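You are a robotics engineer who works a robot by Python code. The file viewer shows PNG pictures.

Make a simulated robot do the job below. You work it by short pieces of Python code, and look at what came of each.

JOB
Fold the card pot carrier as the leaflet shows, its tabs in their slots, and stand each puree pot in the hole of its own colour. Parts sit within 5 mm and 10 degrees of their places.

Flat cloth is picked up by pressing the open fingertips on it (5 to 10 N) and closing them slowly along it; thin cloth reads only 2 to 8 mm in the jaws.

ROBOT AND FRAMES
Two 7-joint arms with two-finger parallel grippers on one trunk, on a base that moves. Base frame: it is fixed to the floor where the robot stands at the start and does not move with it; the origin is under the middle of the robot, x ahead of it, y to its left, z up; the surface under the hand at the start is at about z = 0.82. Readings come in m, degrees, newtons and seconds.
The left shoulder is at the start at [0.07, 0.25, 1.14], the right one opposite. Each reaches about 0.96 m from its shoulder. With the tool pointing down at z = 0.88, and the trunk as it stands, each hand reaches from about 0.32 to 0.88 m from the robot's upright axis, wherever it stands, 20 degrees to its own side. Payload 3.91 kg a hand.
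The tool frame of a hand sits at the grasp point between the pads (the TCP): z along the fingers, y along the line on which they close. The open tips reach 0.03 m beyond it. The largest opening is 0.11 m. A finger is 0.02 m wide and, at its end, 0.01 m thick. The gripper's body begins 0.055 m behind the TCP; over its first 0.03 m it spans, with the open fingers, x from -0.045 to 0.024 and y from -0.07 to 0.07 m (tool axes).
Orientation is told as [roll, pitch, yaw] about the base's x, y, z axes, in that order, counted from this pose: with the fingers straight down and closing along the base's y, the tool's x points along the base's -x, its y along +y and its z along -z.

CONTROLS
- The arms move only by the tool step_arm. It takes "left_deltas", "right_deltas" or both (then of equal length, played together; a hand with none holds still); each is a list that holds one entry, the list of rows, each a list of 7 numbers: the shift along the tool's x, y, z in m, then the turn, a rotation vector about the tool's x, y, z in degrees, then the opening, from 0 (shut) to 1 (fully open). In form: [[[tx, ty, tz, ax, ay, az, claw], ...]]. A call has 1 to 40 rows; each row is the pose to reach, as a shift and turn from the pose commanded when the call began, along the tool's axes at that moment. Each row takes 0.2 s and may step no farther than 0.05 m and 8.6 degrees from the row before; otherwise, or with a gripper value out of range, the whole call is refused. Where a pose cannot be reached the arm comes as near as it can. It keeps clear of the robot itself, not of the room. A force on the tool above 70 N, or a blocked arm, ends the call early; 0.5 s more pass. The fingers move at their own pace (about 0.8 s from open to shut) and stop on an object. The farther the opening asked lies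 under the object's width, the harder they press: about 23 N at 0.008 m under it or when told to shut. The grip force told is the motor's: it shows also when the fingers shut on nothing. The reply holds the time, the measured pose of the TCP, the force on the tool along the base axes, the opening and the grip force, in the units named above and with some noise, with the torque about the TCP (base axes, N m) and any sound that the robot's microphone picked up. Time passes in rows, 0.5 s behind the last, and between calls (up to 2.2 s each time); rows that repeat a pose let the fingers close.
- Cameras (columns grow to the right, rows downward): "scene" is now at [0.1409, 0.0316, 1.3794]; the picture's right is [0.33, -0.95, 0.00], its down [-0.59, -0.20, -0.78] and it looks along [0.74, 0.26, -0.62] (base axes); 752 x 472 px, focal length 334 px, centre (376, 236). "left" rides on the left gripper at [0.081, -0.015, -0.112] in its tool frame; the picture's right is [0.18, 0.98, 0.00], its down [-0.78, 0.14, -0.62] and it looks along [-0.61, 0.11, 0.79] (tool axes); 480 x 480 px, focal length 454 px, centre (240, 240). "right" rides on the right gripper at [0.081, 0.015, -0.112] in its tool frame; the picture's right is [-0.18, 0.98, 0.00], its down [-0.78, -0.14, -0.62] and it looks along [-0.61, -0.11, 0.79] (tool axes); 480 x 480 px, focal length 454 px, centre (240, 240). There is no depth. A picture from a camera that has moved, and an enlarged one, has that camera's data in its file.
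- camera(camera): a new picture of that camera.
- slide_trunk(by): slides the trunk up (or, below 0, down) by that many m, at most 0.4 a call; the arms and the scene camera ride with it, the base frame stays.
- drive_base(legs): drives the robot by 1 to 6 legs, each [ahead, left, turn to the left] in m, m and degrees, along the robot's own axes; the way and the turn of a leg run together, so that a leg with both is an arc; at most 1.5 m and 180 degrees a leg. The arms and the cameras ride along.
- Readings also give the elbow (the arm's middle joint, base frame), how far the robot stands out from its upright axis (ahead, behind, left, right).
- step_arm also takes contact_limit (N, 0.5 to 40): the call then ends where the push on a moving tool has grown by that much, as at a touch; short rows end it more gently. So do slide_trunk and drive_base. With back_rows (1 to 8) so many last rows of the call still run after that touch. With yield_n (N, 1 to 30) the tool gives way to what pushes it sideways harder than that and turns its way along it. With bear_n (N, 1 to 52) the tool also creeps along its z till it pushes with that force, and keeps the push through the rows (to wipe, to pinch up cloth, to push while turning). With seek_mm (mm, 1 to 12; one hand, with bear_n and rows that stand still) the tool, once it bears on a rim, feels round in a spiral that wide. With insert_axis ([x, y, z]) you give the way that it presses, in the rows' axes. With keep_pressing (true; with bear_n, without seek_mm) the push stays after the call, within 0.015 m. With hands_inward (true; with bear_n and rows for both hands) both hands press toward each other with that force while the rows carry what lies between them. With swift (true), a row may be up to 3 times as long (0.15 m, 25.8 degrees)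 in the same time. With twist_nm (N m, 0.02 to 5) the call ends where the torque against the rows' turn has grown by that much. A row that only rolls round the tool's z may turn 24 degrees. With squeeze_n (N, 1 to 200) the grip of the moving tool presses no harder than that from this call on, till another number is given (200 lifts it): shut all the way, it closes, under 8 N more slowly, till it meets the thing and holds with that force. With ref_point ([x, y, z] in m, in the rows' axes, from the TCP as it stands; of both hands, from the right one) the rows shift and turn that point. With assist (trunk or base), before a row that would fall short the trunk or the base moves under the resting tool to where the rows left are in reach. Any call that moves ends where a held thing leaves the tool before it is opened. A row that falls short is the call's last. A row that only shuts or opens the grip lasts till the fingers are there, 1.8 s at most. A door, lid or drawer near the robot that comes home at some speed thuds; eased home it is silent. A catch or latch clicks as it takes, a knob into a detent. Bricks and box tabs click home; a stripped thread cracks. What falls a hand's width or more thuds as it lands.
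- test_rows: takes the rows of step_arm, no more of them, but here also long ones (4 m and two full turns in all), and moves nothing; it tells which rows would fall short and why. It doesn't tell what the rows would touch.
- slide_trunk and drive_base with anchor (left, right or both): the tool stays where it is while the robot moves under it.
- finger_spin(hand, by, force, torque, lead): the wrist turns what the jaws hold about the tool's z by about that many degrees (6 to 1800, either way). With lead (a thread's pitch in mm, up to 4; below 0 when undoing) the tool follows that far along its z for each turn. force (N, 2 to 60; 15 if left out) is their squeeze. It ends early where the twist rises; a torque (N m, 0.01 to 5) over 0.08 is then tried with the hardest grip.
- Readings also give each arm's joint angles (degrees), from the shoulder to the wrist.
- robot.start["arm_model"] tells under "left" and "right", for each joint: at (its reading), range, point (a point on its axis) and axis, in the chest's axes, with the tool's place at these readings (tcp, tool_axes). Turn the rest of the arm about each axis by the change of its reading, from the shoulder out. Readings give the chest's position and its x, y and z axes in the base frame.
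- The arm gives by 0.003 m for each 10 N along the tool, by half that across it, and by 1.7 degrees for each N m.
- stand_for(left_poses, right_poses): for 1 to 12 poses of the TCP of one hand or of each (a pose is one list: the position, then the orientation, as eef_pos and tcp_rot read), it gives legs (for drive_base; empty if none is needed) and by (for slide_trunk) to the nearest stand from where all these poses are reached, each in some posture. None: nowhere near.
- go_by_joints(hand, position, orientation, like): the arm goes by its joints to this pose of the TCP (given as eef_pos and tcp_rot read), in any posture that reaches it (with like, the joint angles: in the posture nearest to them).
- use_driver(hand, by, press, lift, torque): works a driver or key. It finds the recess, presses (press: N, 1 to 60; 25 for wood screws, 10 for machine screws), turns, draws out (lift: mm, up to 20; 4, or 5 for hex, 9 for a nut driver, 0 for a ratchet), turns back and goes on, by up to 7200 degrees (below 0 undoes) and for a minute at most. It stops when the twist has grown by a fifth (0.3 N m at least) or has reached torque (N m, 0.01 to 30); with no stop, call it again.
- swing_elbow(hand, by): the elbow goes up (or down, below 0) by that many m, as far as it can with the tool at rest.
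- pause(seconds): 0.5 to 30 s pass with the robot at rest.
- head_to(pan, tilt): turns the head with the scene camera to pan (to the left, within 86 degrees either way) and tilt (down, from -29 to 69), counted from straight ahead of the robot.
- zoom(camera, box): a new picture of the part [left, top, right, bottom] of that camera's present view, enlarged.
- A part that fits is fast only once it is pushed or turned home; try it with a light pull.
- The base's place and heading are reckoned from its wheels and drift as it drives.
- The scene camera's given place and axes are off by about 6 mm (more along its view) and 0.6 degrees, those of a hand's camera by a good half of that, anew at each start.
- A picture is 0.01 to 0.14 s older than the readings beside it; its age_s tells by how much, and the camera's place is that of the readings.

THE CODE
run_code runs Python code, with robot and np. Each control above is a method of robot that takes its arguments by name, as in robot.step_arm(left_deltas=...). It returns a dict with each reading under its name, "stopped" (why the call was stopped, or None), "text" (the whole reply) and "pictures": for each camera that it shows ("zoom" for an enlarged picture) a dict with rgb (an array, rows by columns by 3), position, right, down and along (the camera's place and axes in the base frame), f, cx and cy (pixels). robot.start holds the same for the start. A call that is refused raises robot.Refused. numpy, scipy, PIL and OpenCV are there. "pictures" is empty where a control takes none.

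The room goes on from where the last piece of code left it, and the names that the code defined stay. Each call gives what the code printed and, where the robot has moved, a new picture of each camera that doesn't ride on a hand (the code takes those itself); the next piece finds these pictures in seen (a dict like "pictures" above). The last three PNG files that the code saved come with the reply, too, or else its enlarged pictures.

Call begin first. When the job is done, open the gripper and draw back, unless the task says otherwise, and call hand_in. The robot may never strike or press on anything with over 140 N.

Request:
begin()

```text
The code runs in /workdir/runs/start0.
t: 0.0
left_eef_pos: [0.4748, 0.4322, 1.0703]
left_tcp_rot: [0.0, 0.1, 0.0]
left_contact_force: [0.4, -0.4, -0.9]
left_torque: [0.01, 0.0, 0.01]
left_width: 0.1099
left_grip_force: 0.0
left_joint angles: [68.2, 72.5, -44.3, 113.6, 94.0, -115.1, 39.4]
left_elbow: [0.1983, 0.6252, 1.1037]
right_eef_pos: [0.577, -0.0235, 1.1037]
right_tcp_rot: [-0.1, 0.2, 0.1]
right_contact_force: [-0.5, -0.2, -0.2]
right_torque: [0.01, 0.02, -0.01]
right_width: 0.1099
right_grip_force: 0.1
right_joint angles: [91.5, 16.9, -68.4, 90.1, -88.6, 112.0, -106.2]
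right_elbow: [0.4573, -0.3494, 1.1576]
trunk travel left (down, up): [-0.575, 0.365]
robot x, y, heading: [-0.0009, 0.003, -0.3]
stands out: [0.626, 0.29, 0.71, 0.425]
chest position: [0.0036, 0.0014, 1.1399]
chest axes: [[1.0, 0.0, -0.0037], [0.0, 1.0, -0.0015], [0.0037, 0.0015, 1.0]]
head pan, tilt: [19.0, 38.3]
at 0 s; pictures: scene
```

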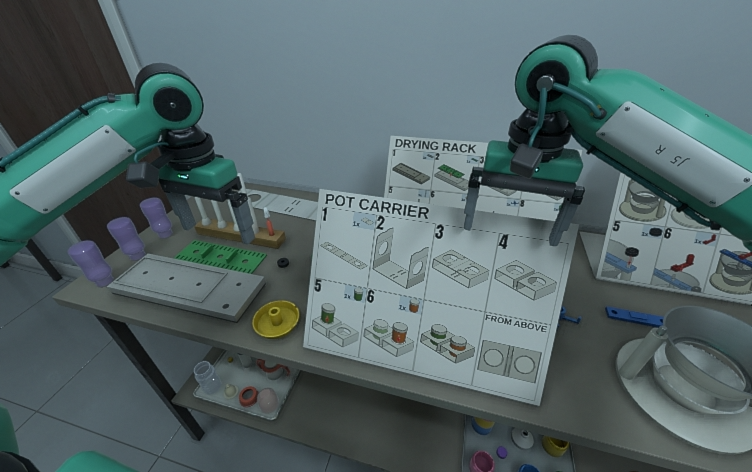

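```python
from PIL import Image
def save(p,name):
    Image.fromarray(np.asarray(p['rgb']).astype('uint8')).save(name)
r=robot.zoom(camera='scene',box=[300,185,440,290]); save(r['pictures']['zoom'],'z1.png')
r=robot.zoom(camera='scene',box=[430,205,580,320]); save(r['pictures']['zoom'],'z2.png')
r=robot.zoom(camera='scene',box=[295,270,560,410]); save(r['pictures']['zoom'],'z3.png')
print(r['text'])
print(robot.start.keys())
```

```text
2.84 times; it has an f, cx and cy of its own
dict_keys(['stopped', 'text', 't', 'left_eef_pos', 'left_tcp_rot', 'left_contact_force', 'left_torque', 'left_width', 'left_grip_force', 'left_joint angles', 'left_elbow', 'right_eef_pos', 'right_tcp_rot', 'right_contact_force', 'right_torque', 'right_width', 'right_grip_force', 'right_joint angles', 'right_elbow', 'trunk travel left (down, up)', 'robot x, y, heading', 'stands out', 'chest position', 'chest axes', 'head pan, tilt', 'pictures', 'arm_model'])
at 0 s; pictures: z1.png, z2.png, z3.png
```

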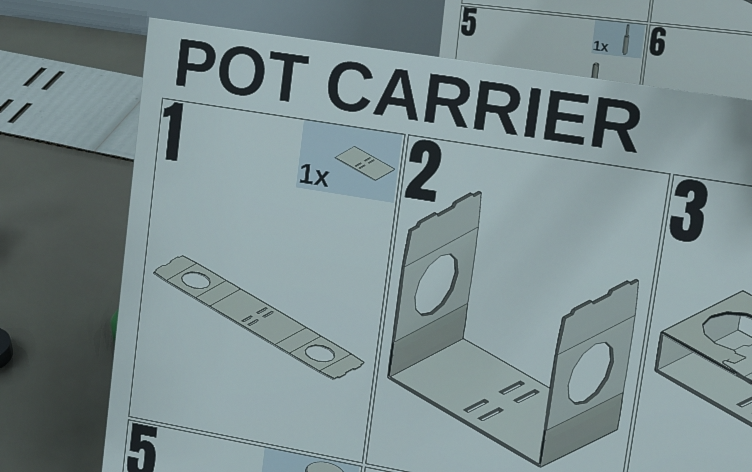

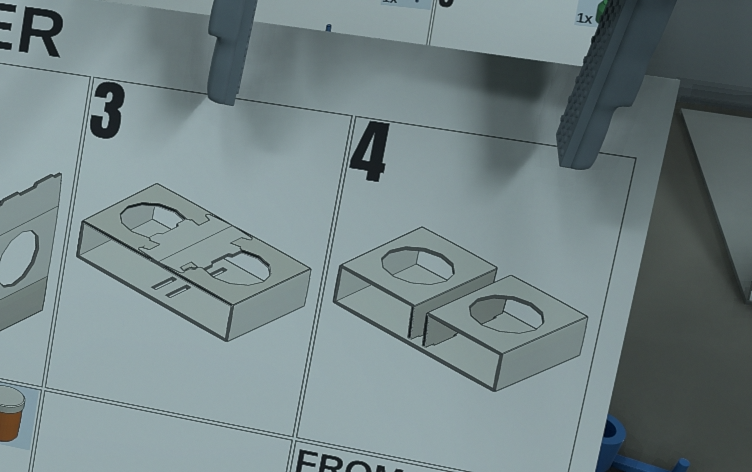

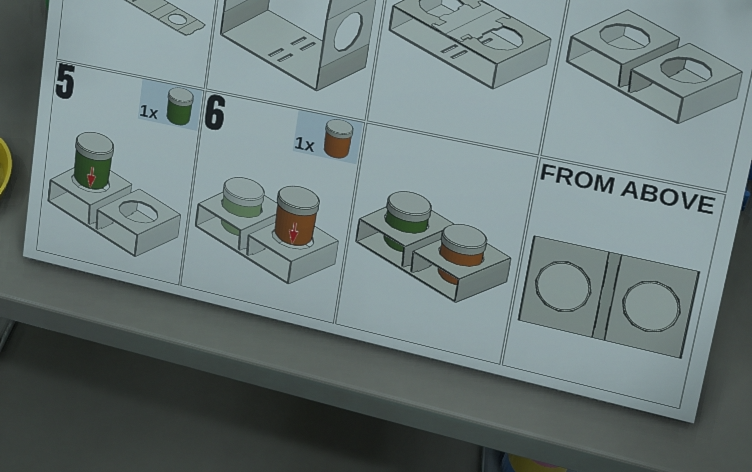

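```python
r=robot.camera(camera='left'); save(r['pictures']['left'],'z1.png')
r=robot.camera(camera='right'); save(r['pictures']['right'],'z2.png')
r=robot.zoom(camera='scene',box=[150,160,350,290]); save(r['pictures']['zoom'],'z3.png')
print(robot.start['arm_model'])
```

```text
{'left': {'at': [68.19, 72.54, -44.32, 113.65, 93.99, -115.14, 39.38], 'range': [[-66.0, 170.0], [-23.0, 147.0], [-147.0, 147.0], [2.0, 144.0], [-164.0, 164.0], [-115.0, 115.0], [-172.0, 172.0]], 'point': [[0.0657, 0.1727, 0.0008], [0.0657, 0.2483, 0.001], [0.0992, 0.3628, -0.0121], [0.195, 0.6257, -0.0342], [0.2897, 0.5734, 0.0178], [0.465, 0.4287, 0.1256], [0.4654, 0.4288, 0.0706]], 'axis': [[0.0, -1.0, -0.0015], [0.368, -0.0014, 0.9298], [-0.2789, -0.9541, 0.109], [0.3776, -0.2133, -0.9011], [-0.6969, 0.5752, -0.4282], [-0.6344, -0.773, -0.0058], [-0.0065, -0.0021, 1.0]], 'slides': [False, False, False, False, False, False, False], 'tcp': [0.4663, 0.4291, -0.0644], 'tool_axes': [[-1.0, 0.0, -0.0065], [-0.0001, 1.0, 0.0021], [0.0065, 0.0021, -1.0]]}, 'right': {'at': [91.46, 16.85, -68.37, 90.09, -88.61, 111.98, -106.25], 'range': [[-66.0, 170.0], [-23.0, 147.0], [-147.0, 147.0], [2.0, 144.0], [-164.0, 164.0], [-115.0, 115.0], [-172.0, 172.0]], 'point': [[0.0657, -0.1761, 0.0003], [0.0657, -0.2517, 0.0002], [0.1805, -0.2865, 0.0035], [0.4536, -0.3499, 0.0188], [0.5031, -0.2503, 0.064], [0.5678, -0.0265, 0.159], [0.5682, -0.0264, 0.104]], 'axis': [[0.0, -1.0, -0.0015], [0.0292, 0.0015, -0.9996], [0.9567, -0.2899, 0.0275], [-0.1339, -0.3541, 0.9256], [0.2571, 0.8896, 0.3775], [-0.96, 0.2798, -0.0057], [0.0064, 0.0019, -1.0]], 'slides': [False, False, False, False, False, False, False], 'tcp': [0.569, -0.0262, -0.031], 'tool_axes': [[-1.0, 0.0001, -0.0064], [0.0001, 1.0, 0.0019], [0.0064, 0.0019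, -1.0]]}}
at 0 s; pictures: z1.png, z2.png, z3.png
```

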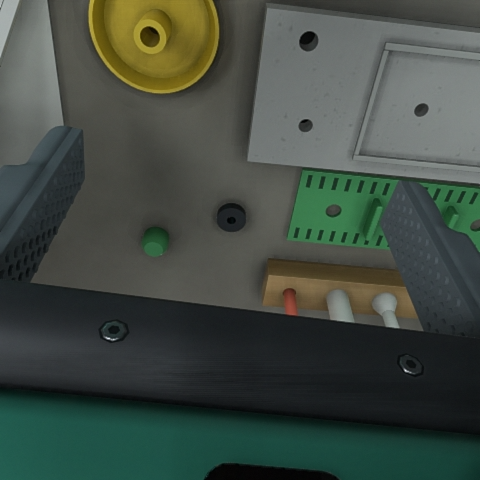

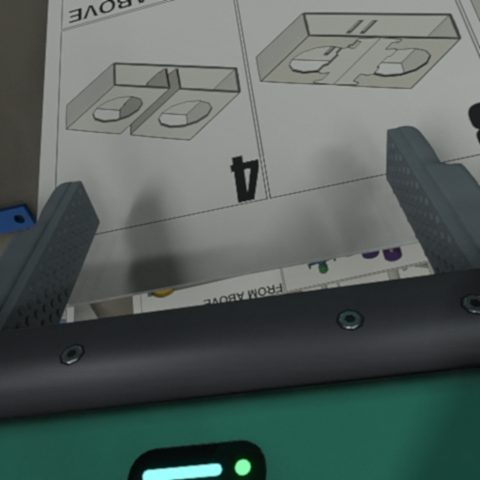

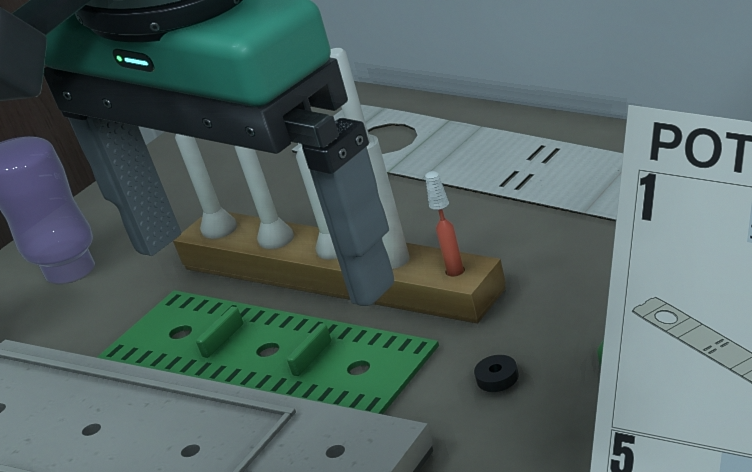

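```python
from scipy.spatial.transform import Rotation as Rot
import cv2, json
R0=np.diag([-1.,1,-1])
def rpy2R(rpy): return Rot.from_euler('xyz',rpy,degrees=True).as_matrix()@R0
def R2rpy(R): return Rot.from_matrix(R@R0.T).as_euler('xyz',degrees=True)
def ray(p,u,v):
    d=np.array(p['along'])+np.array(p['right'])*(u-p['cx'])/p['f']+np.array(p['down'])*(v-p['cy'])/p['f']
    return np.array(p['position']),d/np.linalg.norm(d)
def onz(p,u,v,z):
    o,d=ray(p,u,v); return o+d*(z-o[2])/d[2]
def proj(p,X):
    d=np.array(X)-np.array(p['position']); z=d@np.array(p['along'])
    return np.stack([p['cx']+p['f']*(d@np.array(p['right']))/z,p['cy']+p['f']*(d@np.array(p['down']))/z],-1)
def tri(obs):
    A=np.zeros((3,3));b=np.zeros(3)
    for p,u,v in obs:
        o,d=ray(p,u,v);M=np.eye(3)-np.outer(d,d);A+=M;b+=M@o
    X=np.linalg.solve(A,b)
    return X,[np.round(proj(p,X)-[u,v],1) for p,u,v in obs]
np.set_printoptions(precision=4,suppress=True)
p0=robot.start['pictures']['scene']
r=robot.slide_trunk(by=0.34); print(r['text'])
```

```text
t: 4.6
left_eef_pos: [0.4762, 0.4331, 1.4099]
left_tcp_rot: [0.0, 0.1, 0.0]
left_contact_force: [0.4, -1.0, 0.1]
left_torque: [0.05, -0.03, 0.0]
left_width: 0.1099
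left_grip_force: 0.1
left_joint angles: [68.4, 72.5, -44.4, 113.6, 94.2, -115.3, 39.5]
left_elbow: [0.1973, 0.6271, 1.4416]
right_eef_pos: [0.5788, -0.0232, 1.443]
right_tcp_rot: [-0.1, 0.2, 0.1]
right_contact_force: [0.2, -0.3, 0.2]
right_torque: [0.01, 0.05, 0.01]
right_width: 0.1099
right_grip_force: 0.0
right_joint angles: [91.5, 16.9, -68.3, 90.2, -88.5, 112.2, -106.2]
right_elbow: [0.4583, -0.3472, 1.4961]
trunk travel left (down, up): [-0.915, 0.025]
robot x, y, heading: [-0.0009, 0.003, -0.3]
stands out: [0.627, 0.29, 0.711, 0.424]
chest position: [0.0052, 0.0023, 1.478]
chest axes: [[1.0, 0.0, -0.0039], [0.0, 1.0, -0.0015], [0.0039, 0.0015, 1.0]]
head pan, tilt: [19.0, 38.3]
at 5 s; pictures: scene
```

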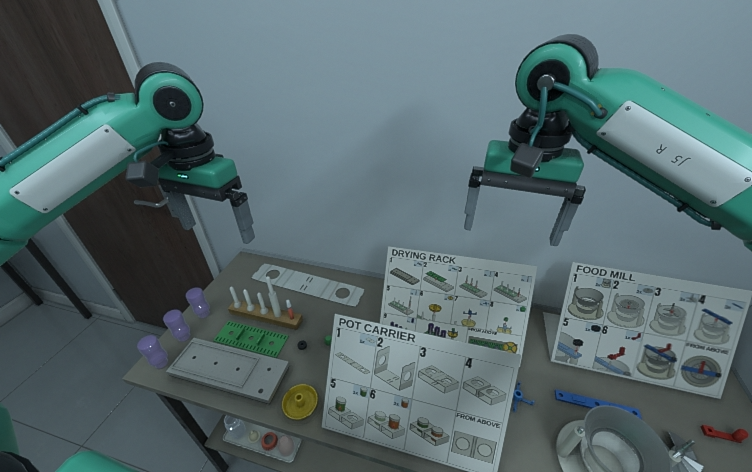

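```python
r=robot.zoom(camera='scene',box=[235,235,385,335]); save(r['pictures']['zoom'],'z1.png'); pz=r['pictures']['zoom']
for nm,(u,v) in dict(a=(252,277),b=(265,263),c=(364,289),d=(357,305)).items(): print(nm,onz(seen['scene'],u,v,0.82))
robot.head_to(pan=-25,tilt=52); r=robot.camera(camera='scene'); save(r['pictures']['scene'],'z2.png'); pR=r['pictures']['scene']
robot.head_to(pan=20,tilt=58); r=robot.camera(camera='scene'); save(r['pictures']['scene'],'z3.png'); pL=r['pictures']['scene']
```

```text
a [0.8249 0.7574 0.82  ]
b [0.9064 0.755  0.82  ]
c [0.9051 0.3406 0.82  ]
d [0.8286 0.3374 0.82  ]
at 8 s; pictures: scene, z1.png, z2.png, z3.png
```

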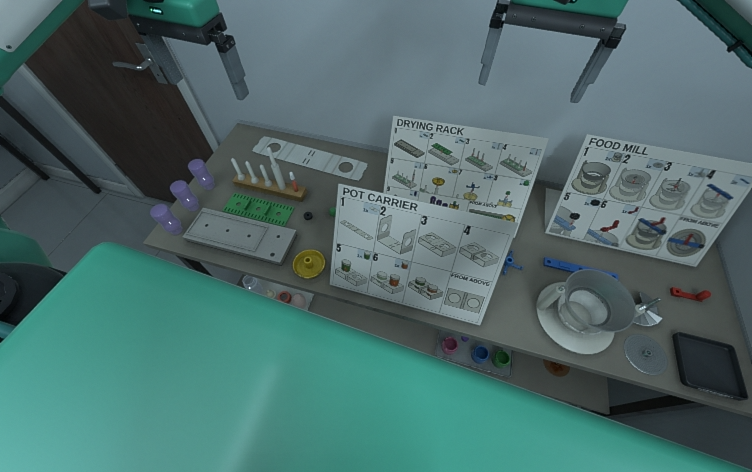

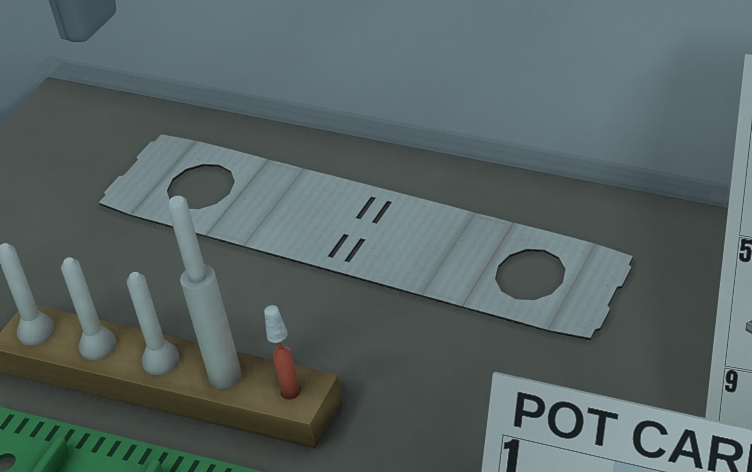

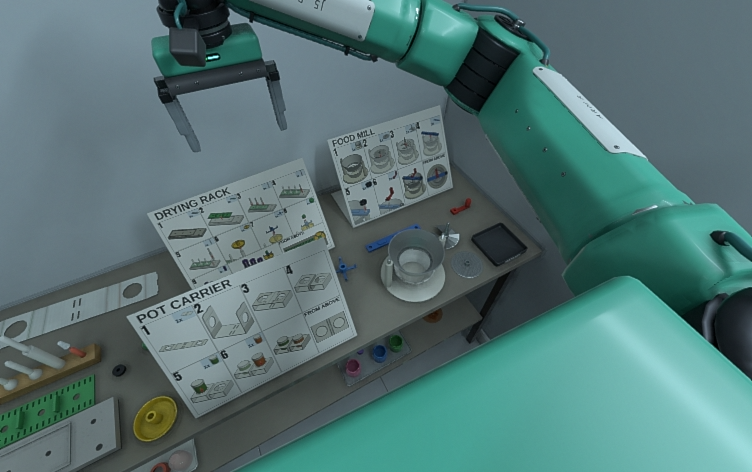

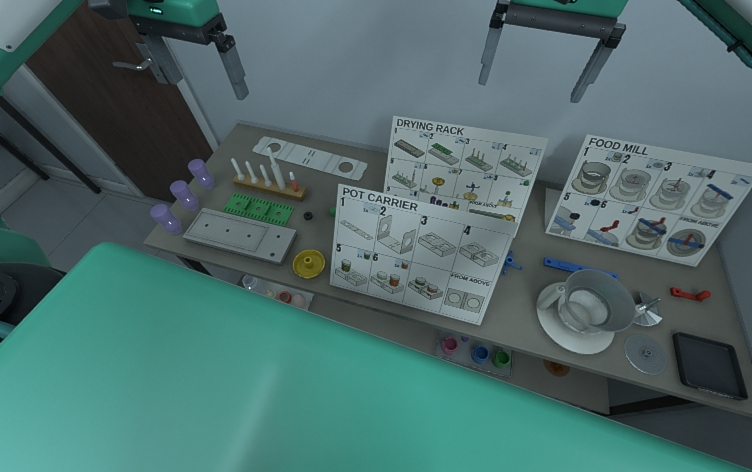

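```python
r=robot.camera(camera='left'); save(r['pictures']['left'],'z1.png'); pl1=r['pictures']['left']
r=robot.camera(camera='right'); save(r['pictures']['right'],'z2.png'); pr1=r['pictures']['right']
r=robot.zoom(camera='scene',box=[420,300,600,400]); save(r['pictures']['zoom'],'z3.png')
```

```text
at 8 s; pictures: z1.png, z2.png, z3.png
```

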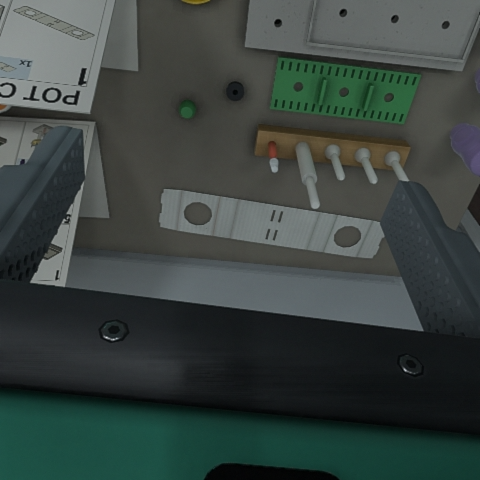

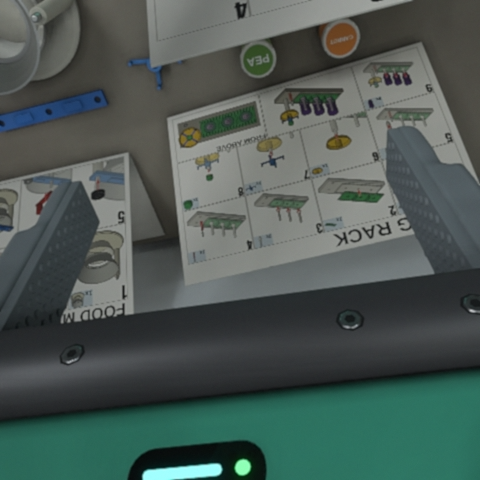

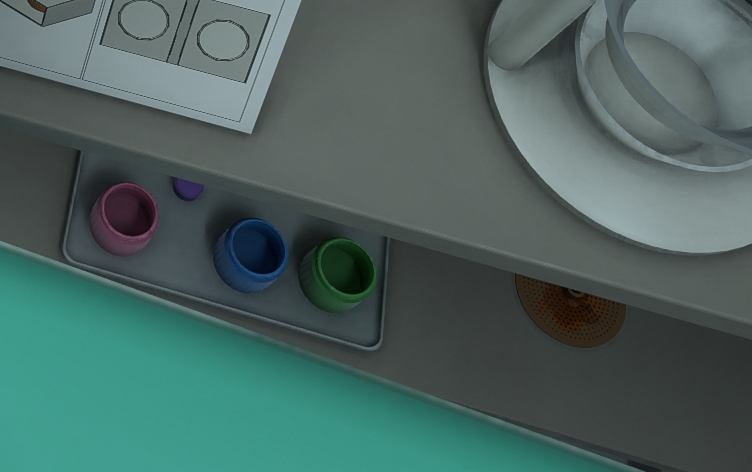

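```python
for nm,(u,v) in dict(FL=(145,243),BL=(238,122),Fmid=(480,337),Bmid=(385,150),blockFL=(233,184),blockFR=(303,202),leaf1_L=(331,285),leaf1_R=(481,324),green=(334,212),washer=(309,216)).items(): print(nm,onz(pL,u,v,0.82))
print('pots',onz(pr1,258,58,0.88),onz(pr1,341,38,0.88))
print('leaf2 base',onz(pr1,167,117,0.82),onz(pr1,421,42,0.82))
print('leaf1 top L',tri([(pL,338,184),(p0,319,190),(pl1,92,112)]))
print('leaf1 top R',tri([(pL,519,222),(p0,579,226),(pr1,152,66)]))
print('leaf2 top L',tri([(pL,394,116),(p0,389,135)]))
print('leaf2 top R',tri([(pL,547,138),(pr1,185,284)]))
print('tall peg',tri([(pl1,315,204),(pz,178,199)]))
print('brush',tri([(pl1,274,169),(pz,272,308)]))
print('peg',tri([(pl1,341,177),(pz,135,274)]))
print('card corner',tri([(pl1,163,189),(pz,591,337)]),tri([(pl1,160,226),(pz,633,257)]))
print('hole',tri([(pl1,198,213),(pz,530,274)]),tri([(pl1,347,236),(pz,201,186)]))
print('wall',onz(pl1,100,252,0.82),onz(pl1,380,277,0.82))
```

```text
FL [0.3681 0.8576 0.82  ]
BL [0.9355 0.8908 0.82  ]
Fmid [ 0.4334 -0.1458  0.82  ]
Bmid [0.9866 0.3054 0.82  ]
blockFL [0.6589 0.7361 0.82  ]
blockFR [0.6709 0.4791 0.82  ]
leaf1_L [0.4346 0.274  0.82  ]
leaf1_R [ 0.468  -0.1419  0.82  ]
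green [0.6686 0.3678 0.82  ]
washer [0.6272 0.4361 0.82  ]
pots [ 0.6921 -0.0172  0.88  ] [0.6859 0.1014 0.88  ]
leaf2 base [ 0.7776 -0.1849  0.82  ] [0.7302 0.2312 0.82  ]
leaf1 top L (array([0.599 , 0.2976, 1.0681]), [array([ 0. , -2.1]), array([0.1, 1.5]), array([-0.3, -2.7])])
leaf1 top R (array([ 0.6236, -0.1261,  1.0762]), [array([-1.2, -0.5]), array([-0.5,  0.3]), array([-3.1,  0.2])])
leaf2 top L (array([0.8566, 0.2436, 1.0828]), [array([-1.1, -0. ]), array([1.3, 0. ])])
leaf2 top R (array([ 0.9451, -0.1711,  1.0575]), [array([ 0.7, -0. ]), array([ 1.1, -0.4])])
tall peg (array([0.7277, 0.5877, 0.971 ]), [array([ 0.6, -1. ]), array([ 1.7, -2.1])])
brush (array([0.7273, 0.5323, 0.8851]), [array([ 0.8, -1.3]), array([ 2.4, -2.9])])
peg (array([0.7261, 0.6429, 0.8793]), [array([ 0.6, -0.8]), array([ 1.7, -1.7])])
card corner (array([0.8597, 0.3538, 0.7786]), [array([ 1.1, -2.8]), array([ 3.7, -6.8])]) (array([0.9499, 0.3539, 0.7749]), [array([ 0.9, -2.9]), array([ 3.2, -7.2])])
hole (array([0.9079, 0.4258, 0.7715]), [array([ 0.9, -2.5]), array([ 3.2, -6. ])]) (array([0.9321, 0.7499, 0.7401]), [array([ 1., -2.]), array([ 3.4, -4.6])])
wall [1.0096 0.2431 0.82  ] [0.9725 0.8176 0.82  ]
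at 8 s; pictures: none, as the robot has not moved
```

```python
from scipy.spatial.transform import Slerp
S={'r':None}
CMD={}
OPEN={'left':1.0,'right':1.0}
def upd(r):
    S['r']=r; return r
def meas(h,r=None):
    r=r or S['r']; return np.array(r[h+'_eef_pos'],float),rpy2R(r[h+'_tcp_rot'])
def sync(h=None):
    for k in ([h] if h else ['left','right']): CMD[k]=meas(k)
def brief(r=None,hs=('left','right')):
    r=r or S['r']
    for h in hs:
        print(h,'p',np.array(r[h+'_eef_pos']),'rpy',r[h+'_tcp_rot'],'F',r[h+'_contact_force'],'T',r[h+'_torque'],'w',r[h+'_width'],'g',r[h+'_grip_force'],'J',np.round(r[h+'_joint angles']).astype(int).tolist())
    if r['stopped']: print('STOPPED',r['stopped'])
    for l in r['text'].split('\n'):
        if not any(l.startswith(k) for k in ['t:','left_','right_','trunk travel','robot x','stands out','chest','head pan']): print('  >',l)
def interp(p0,Ra,o0,wps,dp=0.03,da=6.0):
    out=[]
    for w in wps:
        p1,Rb,o1=w[:3]
        p1=p0 if p1 is None else np.array(p1,float); Rb=Ra if Rb is None else Rb; o1=o0 if o1 is None else o1
        rv=Rot.from_matrix(Ra.T@Rb).as_rotvec()
        n=max(1,int(np.ceil(np.linalg.norm(p1-p0)/dp-1e-6)),int(np.ceil(np.degrees(np.linalg.norm(rv))/da-1e-6)))
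        if len(w)>3: n=max(n,w[3])
        for i in range(1,n+1):
            s=i/n; out.append((p0+(p1-p0)*s,Ra@Rot.from_rotvec(rv*s).as_matrix(),o0+(o1-o0)*s))
        p0,Ra,o0=p1,Rb,o1
    return out
def torows(base,seq):
    p0,Ra=base
    return [[*map(float,Ra.T@(p-p0)),*map(float,np.degrees(Rot.from_matrix(Ra.T@R).as_rotvec())),float(np.clip(o,0,1))] for p,R,o in seq]
def go(left=None,right=None,dp=0.03,da=6.0,test=False,quiet=False,**kw):
    seqs={}
    for h,w in (('left',left),('right',right)):
        if w is not None: seqs[h]=interp(*CMD[h],OPEN[h],w,dp,da)
    n=max(len(s) for s in seqs.values())
    for h in seqs: seqs[h]+= [seqs[h][-1]]*(n-len(seqs[h]))
    if test:
        step=int(np.ceil(n/39))
        a={h+'_deltas':[torows(CMD[h],s[step-1::step]+[s[-1]])] for h,s in seqs.items()}
        r=robot.test_rows(**a); print(r['text']); return r
    for i in range(0,n,40):
        a={h+'_deltas':[torows(CMD[h],s[i:i+40])] for h,s in seqs.items()}
        r=upd(robot.step_arm(**a,**kw))
        for h,s in seqs.items():
            p,R,o=s[min(i+40,n)-1]; CMD[h]=(p,R); OPEN[h]=o
        if r['stopped']:
            for h in seqs: sync(h)
            break
        bad=False
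        for h in seqs:
            pm,Rm=meas(h)
            e=np.linalg.norm(pm-CMD[h][0]); ea=np.degrees(Rot.from_matrix(Rm.T@CMD[h][1]).magnitude())
            if e>0.008 or ea>3: print('!! off target',h,e,ea); sync(h); bad=True
        if bad: break
    if not quiet: brief(r,list(seqs))
    return r
def cam(h,name=None,flip=False):
    p=robot.camera(camera=h)['pictures'][h]
    if name:
        im=Image.fromarray(np.asarray(p['rgb']).astype('uint8')); im.save(name)
    return p
def zoom(h,box,name=None):
    p=robot.zoom(camera=h,box=[float(b) for b in box])['pictures']['zoom']
    if name: save(p,name)
    return p
upd(robot.pause(seconds=0.5)); sync(); brief()
go(left=[([0.45,0.43,1.35],rpy2R([0,45,0]),None)],test=True)
```

```text
left p [0.4745 0.4325 1.41  ] rpy [0.0, 0.1, 0.0] F [-0.6, 0.1, -0.6] T [-0.01, -0.03, 0.0] w 0.1099 g 0.0 J [68, 73, -44, 114, 94, -115, 40]
right p [ 0.5775 -0.0219  1.4434] rpy [-0.1, 0.2, 0.1] F [0.4, -0.5, -0.2] T [0.01, 0.01, 0.02] w 0.1099 g 0.1 J [92, 17, -68, 90, -88, 112, -106]
every row is in reach
at 8 s; pictures: scene
```

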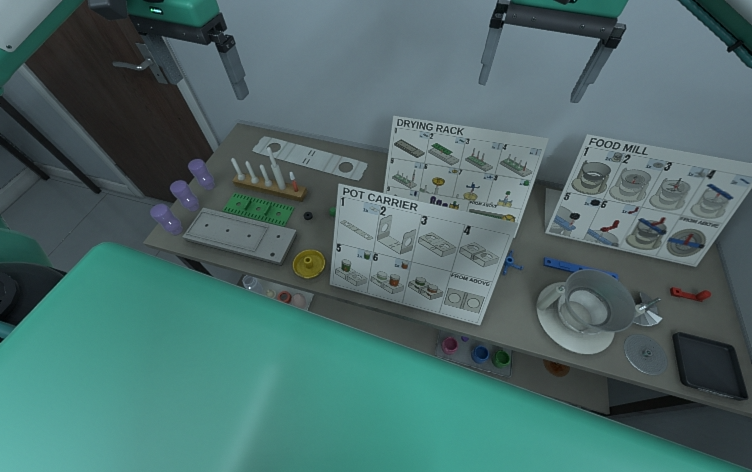

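```python
print(rpy2R([0,45,0]))
go(left=[([0.36,0.43,1.35],rpy2R([0,45,0]),None)])
pb=cam('left','z1.png'); print(pb['position'],pb['along'])
```

```text
[[-0.7071  0.     -0.7071]
 [ 0.      1.      0.    ]
 [ 0.7071  0.     -0.7071]]
left p [0.3586 0.4264 1.3498] rpy [0.2, 44.9, 0.4] F [-0.4, -0.3, 0.2] T [-0.01, 0.01, -0.02] w 0.1099 g 0.2 J [128, 73, -133, 114, 125, -115, 41]
  > left joints allow a turn about the tool's z of: [210.0, -130.0]
[0.3793 0.4118 1.4871] [-0.1279  0.1142 -0.9852]
at 11 s; pictures: scene, z1.png
```

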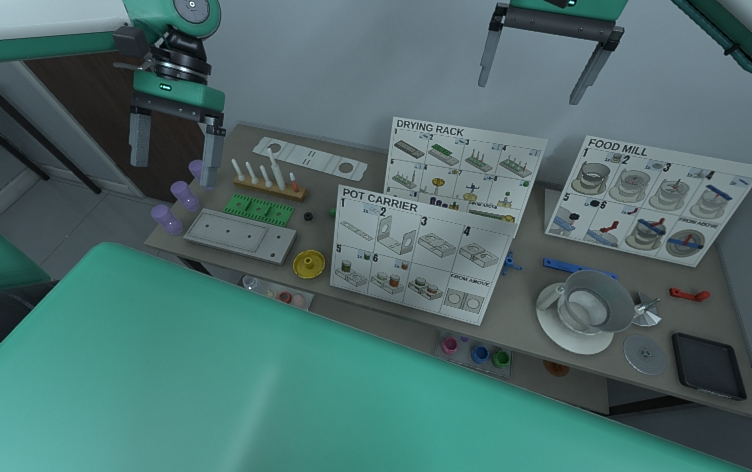

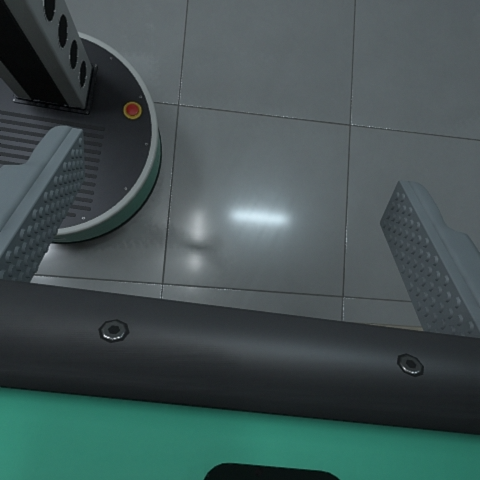

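```python
go(left=[([0.36,0.45,1.35],rpy2R([0,22,0]),None)])
pb2=cam('left','z1.png'); print(pb2['position'],pb2['along'])
for u,v in [(160,140),(60,242),(120,225),(83,35)]: print(onz(pb,u,v,0.0),onz(pb,u,v,0.2))
```

```text
left p [0.3585 0.4492 1.3524] rpy [-0.3, 21.6, 0.0] F [0.6, 1.0, -0.2] T [-0.01, 0.03, 0.01] w 0.1099 g 0.1 J [133, 86, -127, 122, 109, -111, 39]
  > left joints allow a turn about the tool's z of: [210.0, -130.0]
[0.3233 0.4346 1.4857] [ 0.2721  0.1046 -0.9566]
[-0.1072  0.2752  0.    ] [-0.0418  0.2936  0.2   ]
[0.2749 0.018  0.    ] [0.289 0.071 0.2  ]
[0.1941 0.192  0.    ] [0.219  0.2215 0.2   ]
[-0.4209 -0.0282  0.    ] [-0.3133  0.031   0.2   ]
at 12 s; pictures: scene, z1.png
```

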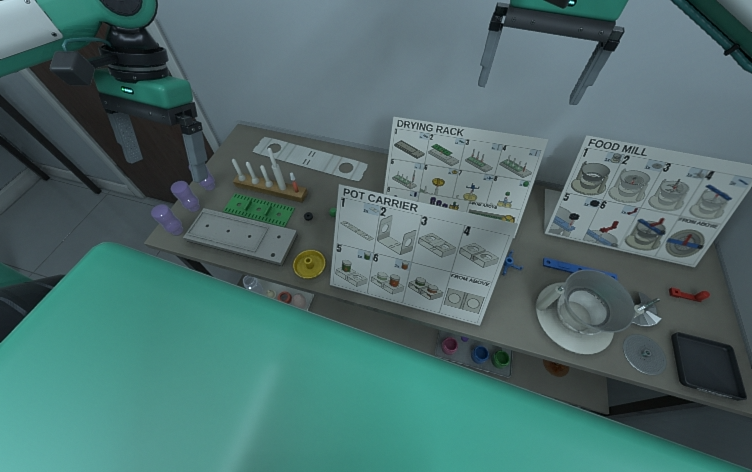

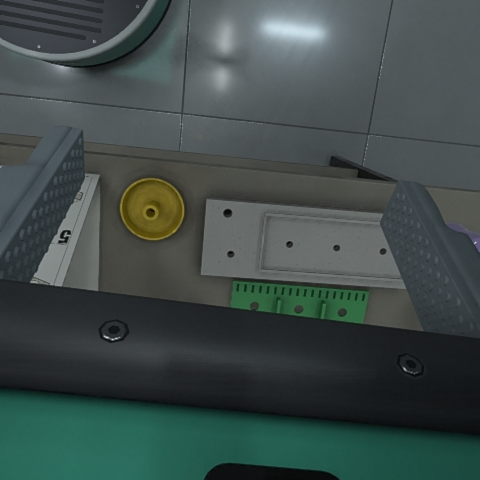

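```python
print('leg',onz(pb2,333,160,0.0))
print('edge',onz(pb2,100,156,0.82),onz(pb2,460,190,0.82))
print('shelf item',tri([(p0,248,396),(pL,285,297)]))
print('leg2', tri([(p0,198,438),(pb2,333,160)]))
print('base rim', tri([(pb,125,189),(pb2,137,8)]))
print('base screw',tri([(pb,126,189),(pb2,138,7)]))
go(left=[([0.47,0.30,1.40],rpy2R([0,0,0]),None)],right=[([0.50,-0.15,1.42],rpy2R([0,0,0]),None)])
r=upd(robot.drive_base(legs=[[0,0.52,0]])); sync(); brief(); print(r['robot x, y, heading'],r['stands out'])
upd(robot.head_to(pan=0,tilt=48))
```

```text
leg [0.4295 0.8542 0.    ]
edge [0.4193 0.2888 0.82  ] [0.3838 0.8272 0.82  ]
shelf item (array([0.4867, 0.5702, 0.3456]), [array([ 0.1, -0.1]), array([-0.1,  0.1])])
leg2 (array([ 0.4298,  0.8829, -0.0923]), [array([ 1.6, -1.4]), array([ 1.1, -1.7])])
base rim (array([0.1479, 0.2419, 0.3585]), [array([-0.3, -0.3]), array([0.3, 0.2])])
base screw (array([0.141 , 0.2392, 0.3282]), [array([-0.5, -0.4]), array([0.6, 0.4])])
left p [0.4676 0.3012 1.4019] rpy [0.0, 0.0, 0.0] F [0.2, 0.0, 0.0] T [0.01, 0.02, 0.01] w 0.1099 g 0.1 J [130, 61, -118, 122, 109, -87, 55]
right p [ 0.4988 -0.1523  1.4225] rpy [0.0, 0.1, 0.1] F [0.1, 0.0, 0.7] T [0.01, -0.01, 0.0] w 0.1099 g 0.0 J [99, 41, -80, 114, -77, 102, -105]
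  > left joints allow a turn about the tool's z of: [230.0, -120.0]
  > right joints allow a turn about the tool's z of: [280.0, -60.0]
left p [0.4654 0.7993 1.4009] rpy [0.0, 0.0, -0.1] F [0.1, 0.5, -0.3] T [-0.01, 0.01, 0.0] w 0.1099 g 0.1 J [130, 61, -118, 122, 109, -87, 55]
right p [0.498  0.3461 1.4231] rpy [-0.1, 0.1, 0.0] F [-0.9, -0.1, 0.5] T [-0.03, -0.04, -0.01] w 0.1099 g 0.1 J [99, 41, -80, 114, -77, 102, -105]
[-0.0018, 0.498, -0.4] [0.547, 0.29, 0.675, 0.569]
at 19 s; pictures: scene
```

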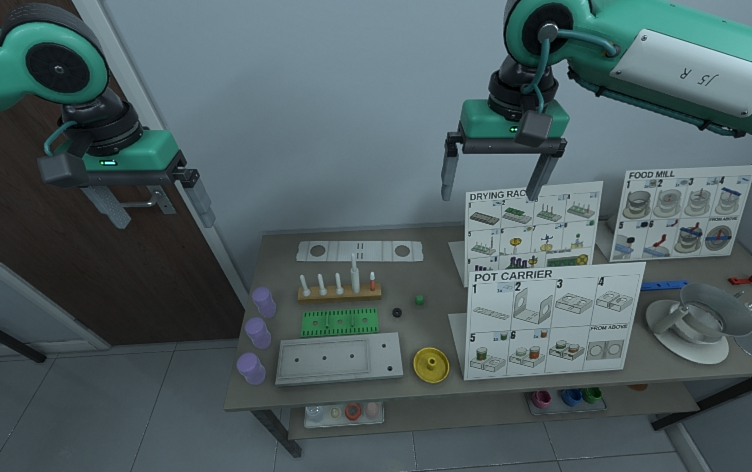

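```python
pA=seen['scene']
print('shelf',onz(pA,291,440,0.33),onz(pA,480,426,0.33),onz(pA,697,409,0.33))
print('shelf corner',tri([(pA,291,440),(p0,172,403)]))
print('table',onz(pA,224,410,0.82),onz(pA,600,385,0.82),onz(pA,263,234,0.82))
print('table FL',tri([(pA,224,408),(pL,145,243),(p0,53,298)]))
print('holes',tri([(pA,402,250),(pz,530,274)]),tri([(pA,318,251),(pz,201,186)]))
pzA=zoom('scene',[285,215,435,310],'z1.png')
pzB=zoom('scene',[230,220,480,400],'z2.png')
```

```text
shelf [0.3902 0.8013 0.33  ] [0.4343 0.1176 0.33  ] [ 0.4911 -0.7131  0.33  ]
shelf corner (array([0.3988, 0.8068, 0.3039]), [array([ 0.3, -1.2]), array([-1. ,  1.2])])
table [0.363  0.8664 0.82  ] [ 0.4208 -0.0703  0.82  ] [0.938  0.9013 0.82  ]
table FL (array([0.3728, 0.8722, 0.8071]), [array([ 0.6, -0.9]), array([-0.3, -0.5]), array([-0.8,  1.3])])
holes (array([0.8685, 0.4085, 0.8135]), [array([0. , 0.2]), array([ 0.2, -1. ])]) (array([0.8699, 0.6987, 0.8089]), [array([ 0. , -0.3]), array([-0.4,  1. ])])
at 19 s; pictures: z1.png, z2.png
```

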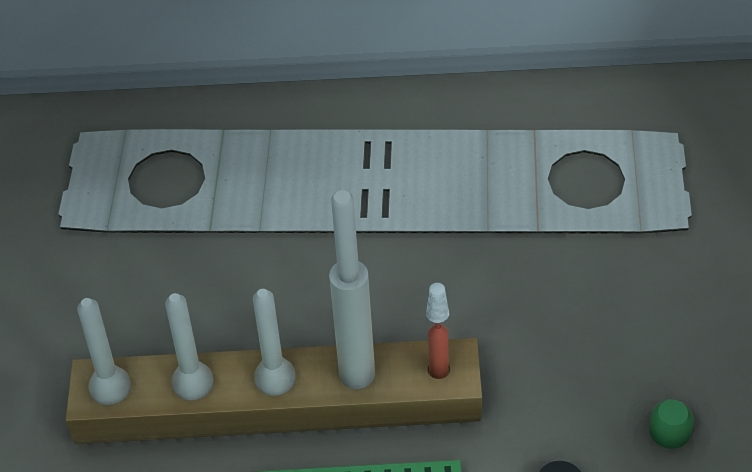

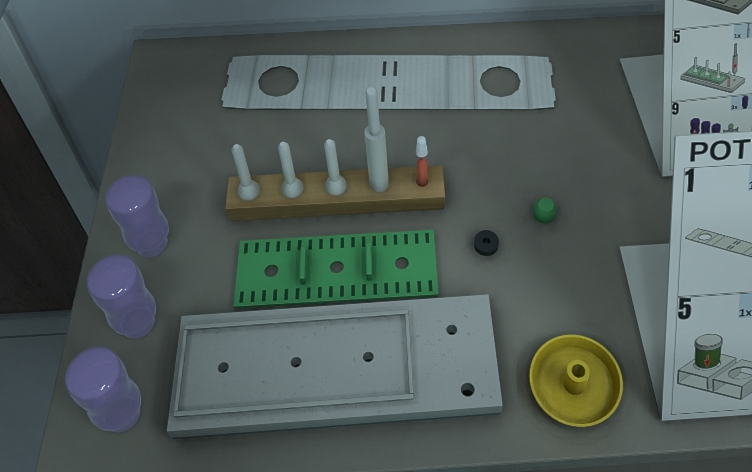

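```python
r=upd(robot.drive_base(legs=[[0.0,0.055,0],[0.085,0,0]],contact_limit=15)); sync(); brief(); print(r['robot x, y, heading'],r['stands out'])
r=upd(robot.slide_trunk(by=-0.17)); sync(); brief(); print(r['chest position'],r['left_elbow'],r['right_elbow'])
```

```text
left p [0.5499 0.8469 1.4027] rpy [0.0, -0.1, -0.1] F [-0.3, -0.9, -1.2] T [-0.03, 0.01, -0.03] w 0.1099 g 0.1 J [130, 61, -118, 122, 109, -87, 56]
right p [0.5817 0.3954 1.4228] rpy [0.0, 0.1, 0.0] F [0.4, -0.3, 0.0] T [0.0, 0.01, 0.01] w 0.1099 g 0.1 J [99, 41, -80, 114, -77, 102, -105]
[0.0819, 0.5511, -0.0] [0.547, 0.29, 0.674, 0.57]
left p [0.5506 0.8473 1.2331] rpy [0.0, -0.1, -0.1] F [-0.1, 0.5, -0.9] T [0.0, 0.01, 0.01] w 0.1099 g 0.1 J [130, 61, -118, 122, 109, -87, 56]
right p [0.5822 0.3948 1.2515] rpy [0.0, -0.1, 0.0] F [0.4, -0.7, 0.0] T [0.01, -0.01, 0.02] w 0.1099 g 0.0 J [99, 41, -80, 114, -77, 102, -105]
[0.0875, 0.5507, 1.3103] [0.3197, 1.1417, 1.4331] [0.4638, 0.051, 1.3667]
at 26 s; pictures: scene
```

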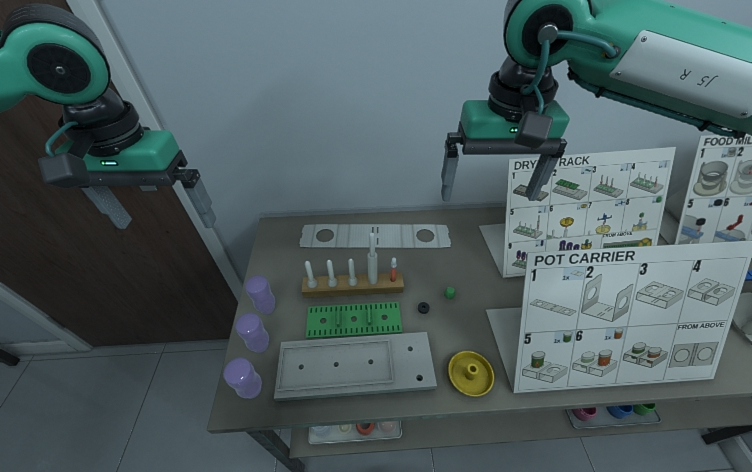

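```python
AM=robot.start['arm_model']
def fk(h,q,r=None,chest=None):
    r=r or S['r']; m=AM[h]
    C=np.array(r['chest axes']).T; c=np.array(r['chest position']) if chest is None else np.array(chest)
    Rr=np.eye(3); t=np.zeros(3); pts=[]
    for i in range(7):
        p=np.array(m['point'][i]); a=np.array(m['axis'][i]); a=a/np.linalg.norm(a)
        pts.append(c+C@(Rr@p+t))
        Ri=Rot.from_rotvec(a*np.radians(q[i]-m['at'][i])).as_matrix()
        t=t+Rr@(p-Ri@p); Rr=Rr@Ri
    return c+C@(Rr@np.array(m['tcp'])+t), C@Rr@np.array(m['tool_axes']).T, np.array(pts)
for h in ('left','right'):
    p,R,pts=fk(h,S['r'][h+'_joint angles']); print(p,R2rpy(R)); print(pts)
def Rt(yaw,lean=0,back=0):
    # lean>0: fingers point toward +y ; back>0: fingers point toward +x
    return Rot.from_euler('y',-back,degrees=True).as_matrix()@Rot.from_euler('x',lean,degrees=True).as_matrix()@rpy2R([0,0,yaw])
print(Rt(-90,30))
go(left=[([0.7,0.7,1.15],Rt(-45),None),([0.865,0.62,1.1],Rt(-90,0),None),([0.865,0.70,0.85],Rt(-90,0),None),([0.865,0.70,0.85],Rt(-90,-45),None),([0.865,0.63,0.88],Rt(-90,45),None)],test=True)
go(right=[([0.7,0.45,1.15],Rt(45),None),([0.865,0.48,1.1],Rt(90,0),None),([0.865,0.40,0.85],Rt(90,0),None),([0.865,0.50,0.85],Rt(90,45),None),([0.865,0.47,0.88],Rt(90,-45),None)],test=True)
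```

```text
[0.5462 0.8465 1.2356] [ 0.0707 -0.2651 -0.0279]
[[0.1535 0.7233 1.3108]
 [0.1535 0.7989 1.3109]
 [0.1982 0.9039 1.348 ]
 [0.3203 1.1405 1.4371]
 [0.403  1.0534 1.4379]
 [0.5452 0.8463 1.4257]
 [0.5455 0.8463 1.3706]]
[0.5773 0.3944 1.2549] [ 0.1086 -0.4074 -0.0827]
[[0.1529 0.3745 1.3105]
 [0.1528 0.2989 1.3104]
 [0.242  0.22   1.3248]
 [0.4626 0.0507 1.3642]
 [0.5114 0.1565 1.393 ]
 [0.576  0.3941 1.4449]
 [0.5764 0.3942 1.3899]]
[[-0.     1.     0.   ]
 [ 0.866  0.     0.5  ]
 [ 0.5    0.    -0.866]]
left hand would fall short: row 17, 22, 23, 24, 25 (row 17: joint 4 at its end (1 is at the shoulder); short by 0.004 m and 1.0 degrees; no clear posture reaches the last pose from here; it does with the base 0.1 m ahead and 0.0 to the left and the trunk moved by -0.15; with assist the robot looks for a place from which the rows are in reach)
right hand would fall short: row 5, 6, 7, 8, 9, 10, 11, 12, 13, 14, 15, 16, 17, 18, 19, 20, 21, 22, 23, 24, 25 (row 5: joint 7 at its end (1 is at the shoulder); short by 0.015 m and 4.0 degrees; no clear posture reaches the last pose from here; it does with the base 0.1 m ahead and 0.0 to the left and the trunk moved by -0.15; with assist the robot looks for a place from which the rows are in reach)
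at 26 s; pictures: scene
```

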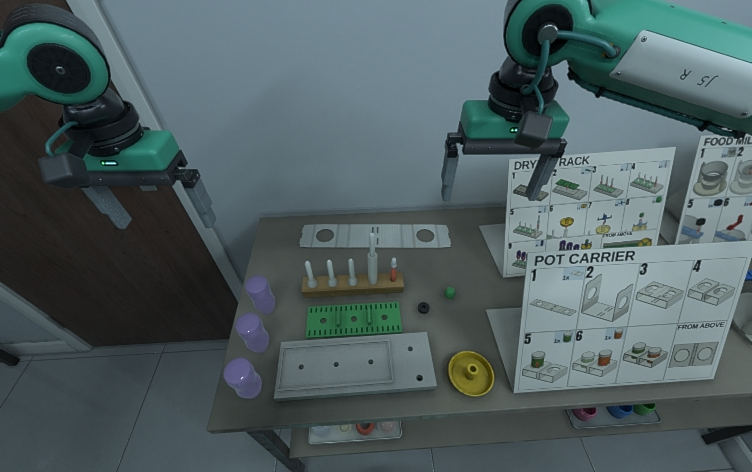

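```python
pB=seen['scene']
print('tall peg',tri([(pzA,342,196),(pz,178,200),(pB,373,234)]))
print('short peg',tri([(pzA,263,293),(pz,135,276)]))
print('purple',tri([(pA,261,294),(pL,196,165),(p0,151,204)]))
go(left=[([0.66,0.78,1.16],Rt(-45),None),([0.82,0.68,1.10],Rt(-90,0),None)])
pc1=cam('left','z1.png')
print(S['r']['left_elbow'])
```

```text
tall peg (array([0.6926, 0.5569, 1.0123]), [array([ 3.6, -2.8]), array([-0.7, -0.1]), array([-0.7,  0.7])])
short peg (array([0.6901, 0.6083, 0.9254]), [array([ 0., -1.]), array([-0.4,  0.8])])
purple (array([0.6344, 0.8163, 0.9082]), [array([ 0.1, -0.1]), array([ 0.8, -0.4]), array([-1.2,  0.4])])
left p [0.8215 0.6813 1.0964] rpy [-0.2, -0.1, -89.9] F [1.0, 0.1, 0.3] T [-0.03, 0.0, 0.03] w 0.1099 g 0.0 J [98, 19, -109, 64, 104, -78, -48]
  > left joints allow a turn about the tool's z of: [120.0, -230.0]
[0.5353, 0.9144, 1.3591]
at 30 s; pictures: scene, z1.png
```

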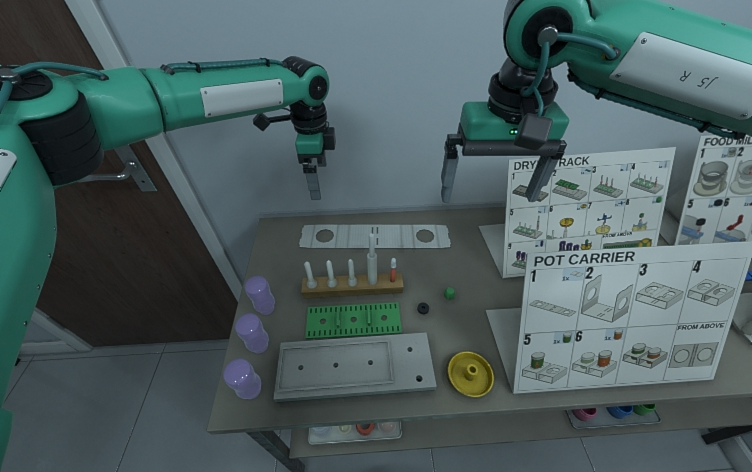

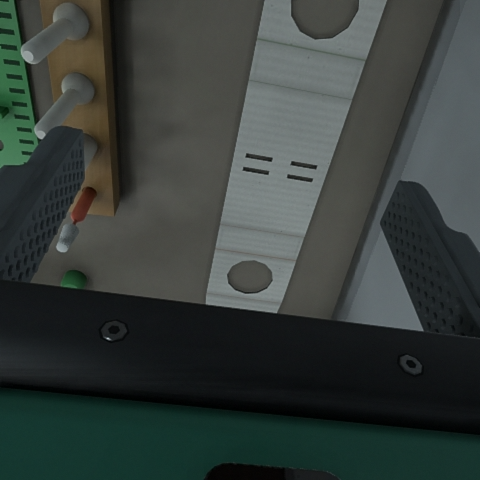

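```python
r=upd(robot.slide_trunk(by=-0.08)); sync()
go(left=[([0.85,0.76,0.95],Rt(-90,0),None)])
pc2=cam('left','z1.png')
go(left=[([0.85,0.76,0.95],Rt(-90,25),None)])
pc3=cam('left','z2.png')
go(left=[([0.85,0.62,0.93],Rt(-90,0),None)])
pc4=cam('left','z3.png')
print(S['r']['left_elbow'],S['r']['chest position'])
```

```text
left p [0.8522 0.7616 0.9486] rpy [0.1, 0.0, -90.0] F [0.1, 0.1, 0.3] T [0.02, -0.01, 0.03] w 0.1099 g 0.1 J [93, 22, -112, 56, 105, -74, -59]
  > left joints allow a turn about the tool's z of: [110.0, -240.0]
left p [0.8507 0.758  0.9491] rpy [0.2, 25.1, -89.9] F [0.0, 0.1, -1.5] T [0.01, 0.03, -0.01] w 0.1099 g 0.0 J [97, 11, -124, 53, 96, -84, -51]
  > left joints allow a turn about the tool's z of: [120.0, -220.0]
left p [0.8498 0.6186 0.9285] rpy [0.1, 0.3, -90.0] F [-0.3, 0.6, 0.9] T [0.01, -0.01, 0.02] w 0.1099 g 0.1 J [91, 7, -113, 48, 106, -74, -51]
  > left joints allow a turn about the tool's z of: [120.0, -230.0]
[0.5534, 0.8252, 1.2179] [0.0887, 0.5479, 1.2142]
at 37 s; pictures: scene, z1.png, z2.png, z3.png
```

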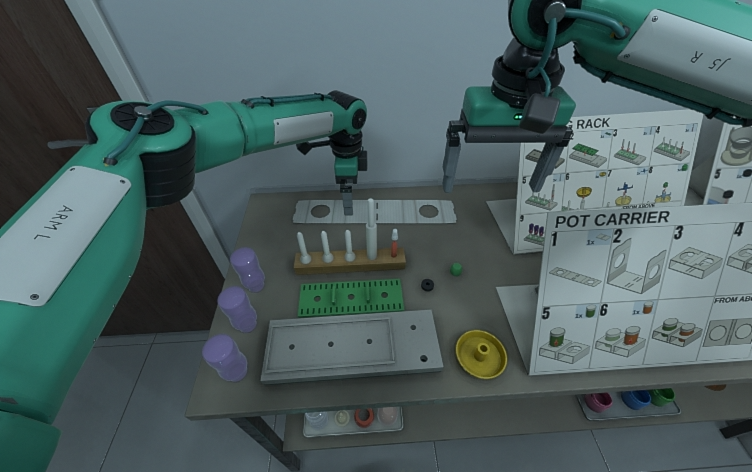

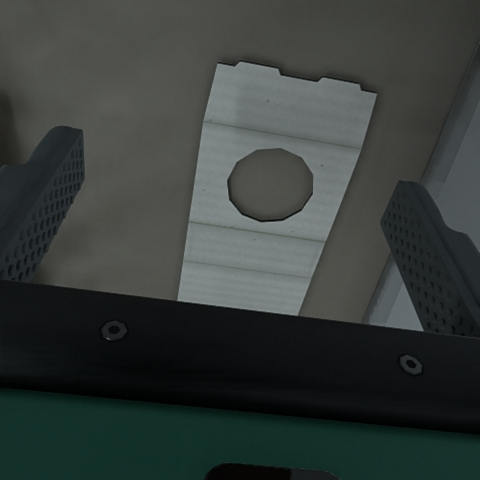

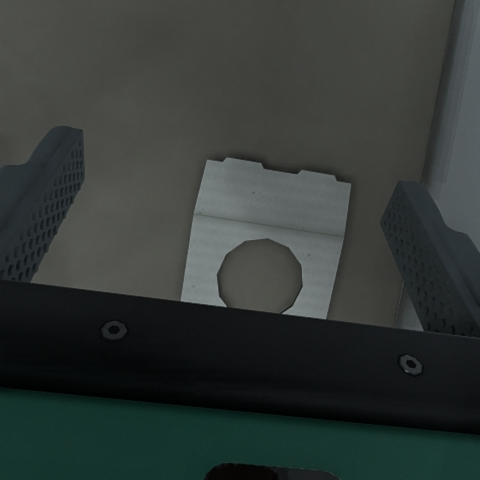

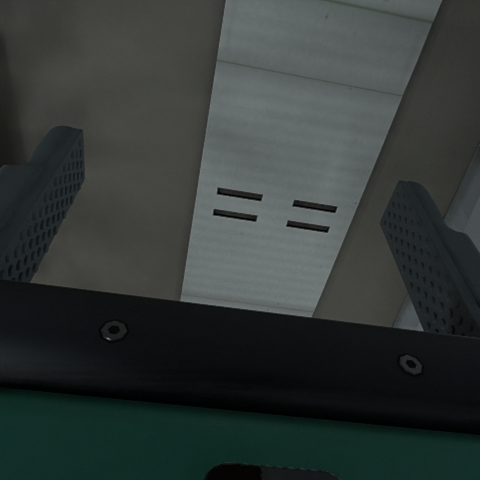

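```python
print(tri([(pc2,270,184),(pc3,260,277),(pc1,325,8)]))
print(tri([(pc4,240,194),(pc1,259,158)]))
print(tri([(pc4,308,227),(pc1,300,178)]))
print(tri([(pc2,217,64),(pc3,207,160)]))
print(tri([(pc2,184,261),(pc4,217,60)]),tri([(pc2,312,277),(pc4,402,95)]))
from PIL import ImageDraw
def ortho(p,z,xr,yr,res=0.0004,grid=0.01,name=None):
    # picture: right = -y, down = -x
    ys=np.arange(yr[1],yr[0],-res); xs=np.arange(xr[1],xr[0],-res)
    Y,X=np.meshgrid(ys,xs); P=np.stack([X,Y,np.full_like(X,z)],-1)
    uv=proj(p,P).astype('float32')
    im=cv2.remap(np.asarray(p['rgb']).astype('uint8'),uv[...,0]-0.5,uv[...,1]-0.5,cv2.INTER_CUBIC)
    im=Image.fromarray(np.clip(im*1.5,0,255).astype('uint8')); d=ImageDraw.Draw(im)
    for y in np.arange(np.ceil(yr[0]/grid)*grid,yr[1],grid):
        u=(yr[1]-y)/res; d.line([u,0,u,10],fill=(255,255,0)); 
        if round(y/grid)%2==0: d.text((u-10,12),'%.2f'%y,fill=(255,255,0))
    for x in np.arange(np.ceil(xr[0]/grid)*grid,xr[1],grid):
        v=(xr[1]-x)/res; d.line([0,v,10,v],fill=(255,255,0))
        if round(x/grid)%2==0: d.text((12,v-5),'%.2f'%x,fill=(255,255,0))
    if name: im.save(name)
    return im
ortho(pc2,0.822,(0.80,0.98),(0.58,0.80),res=0.00025,name='z1.png')
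ortho(pc4,0.822,(0.80,0.98),(0.46,0.68),res=0.00025,name='z2.png')
ortho(pc1,0.822,(0.62,1.02),(0.30,0.78),res=0.0005,name='z3.png')
```

```text
(array([0.8838, 0.6995, 0.8114]), [array([-0.5, -1. ]), array([0.6, 2.6]), array([ 0.2, -1.5])])
(array([0.8595, 0.558 , 0.8098]), [array([-0.2, -0.1]), array([0.1, 0.1])])
(array([0.9012, 0.5518, 0.8249]), [array([-0.3,  0.1]), array([ 0.2, -0. ])])
(array([0.8395, 0.7693, 0.82  ]), [array([-0.8, -0.1]), array([0.8, 0.1])])
(array([0.8358, 0.6362, 0.8245]), [array([-1.7, -0.2]), array([2.5, 0.5])]) (array([0.9278, 0.6347, 0.8211]), [array([-1.5, -0.7]), array([2.2, 0.9])])
at 37 s; pictures: z1.png, z2.png, z3.png
```

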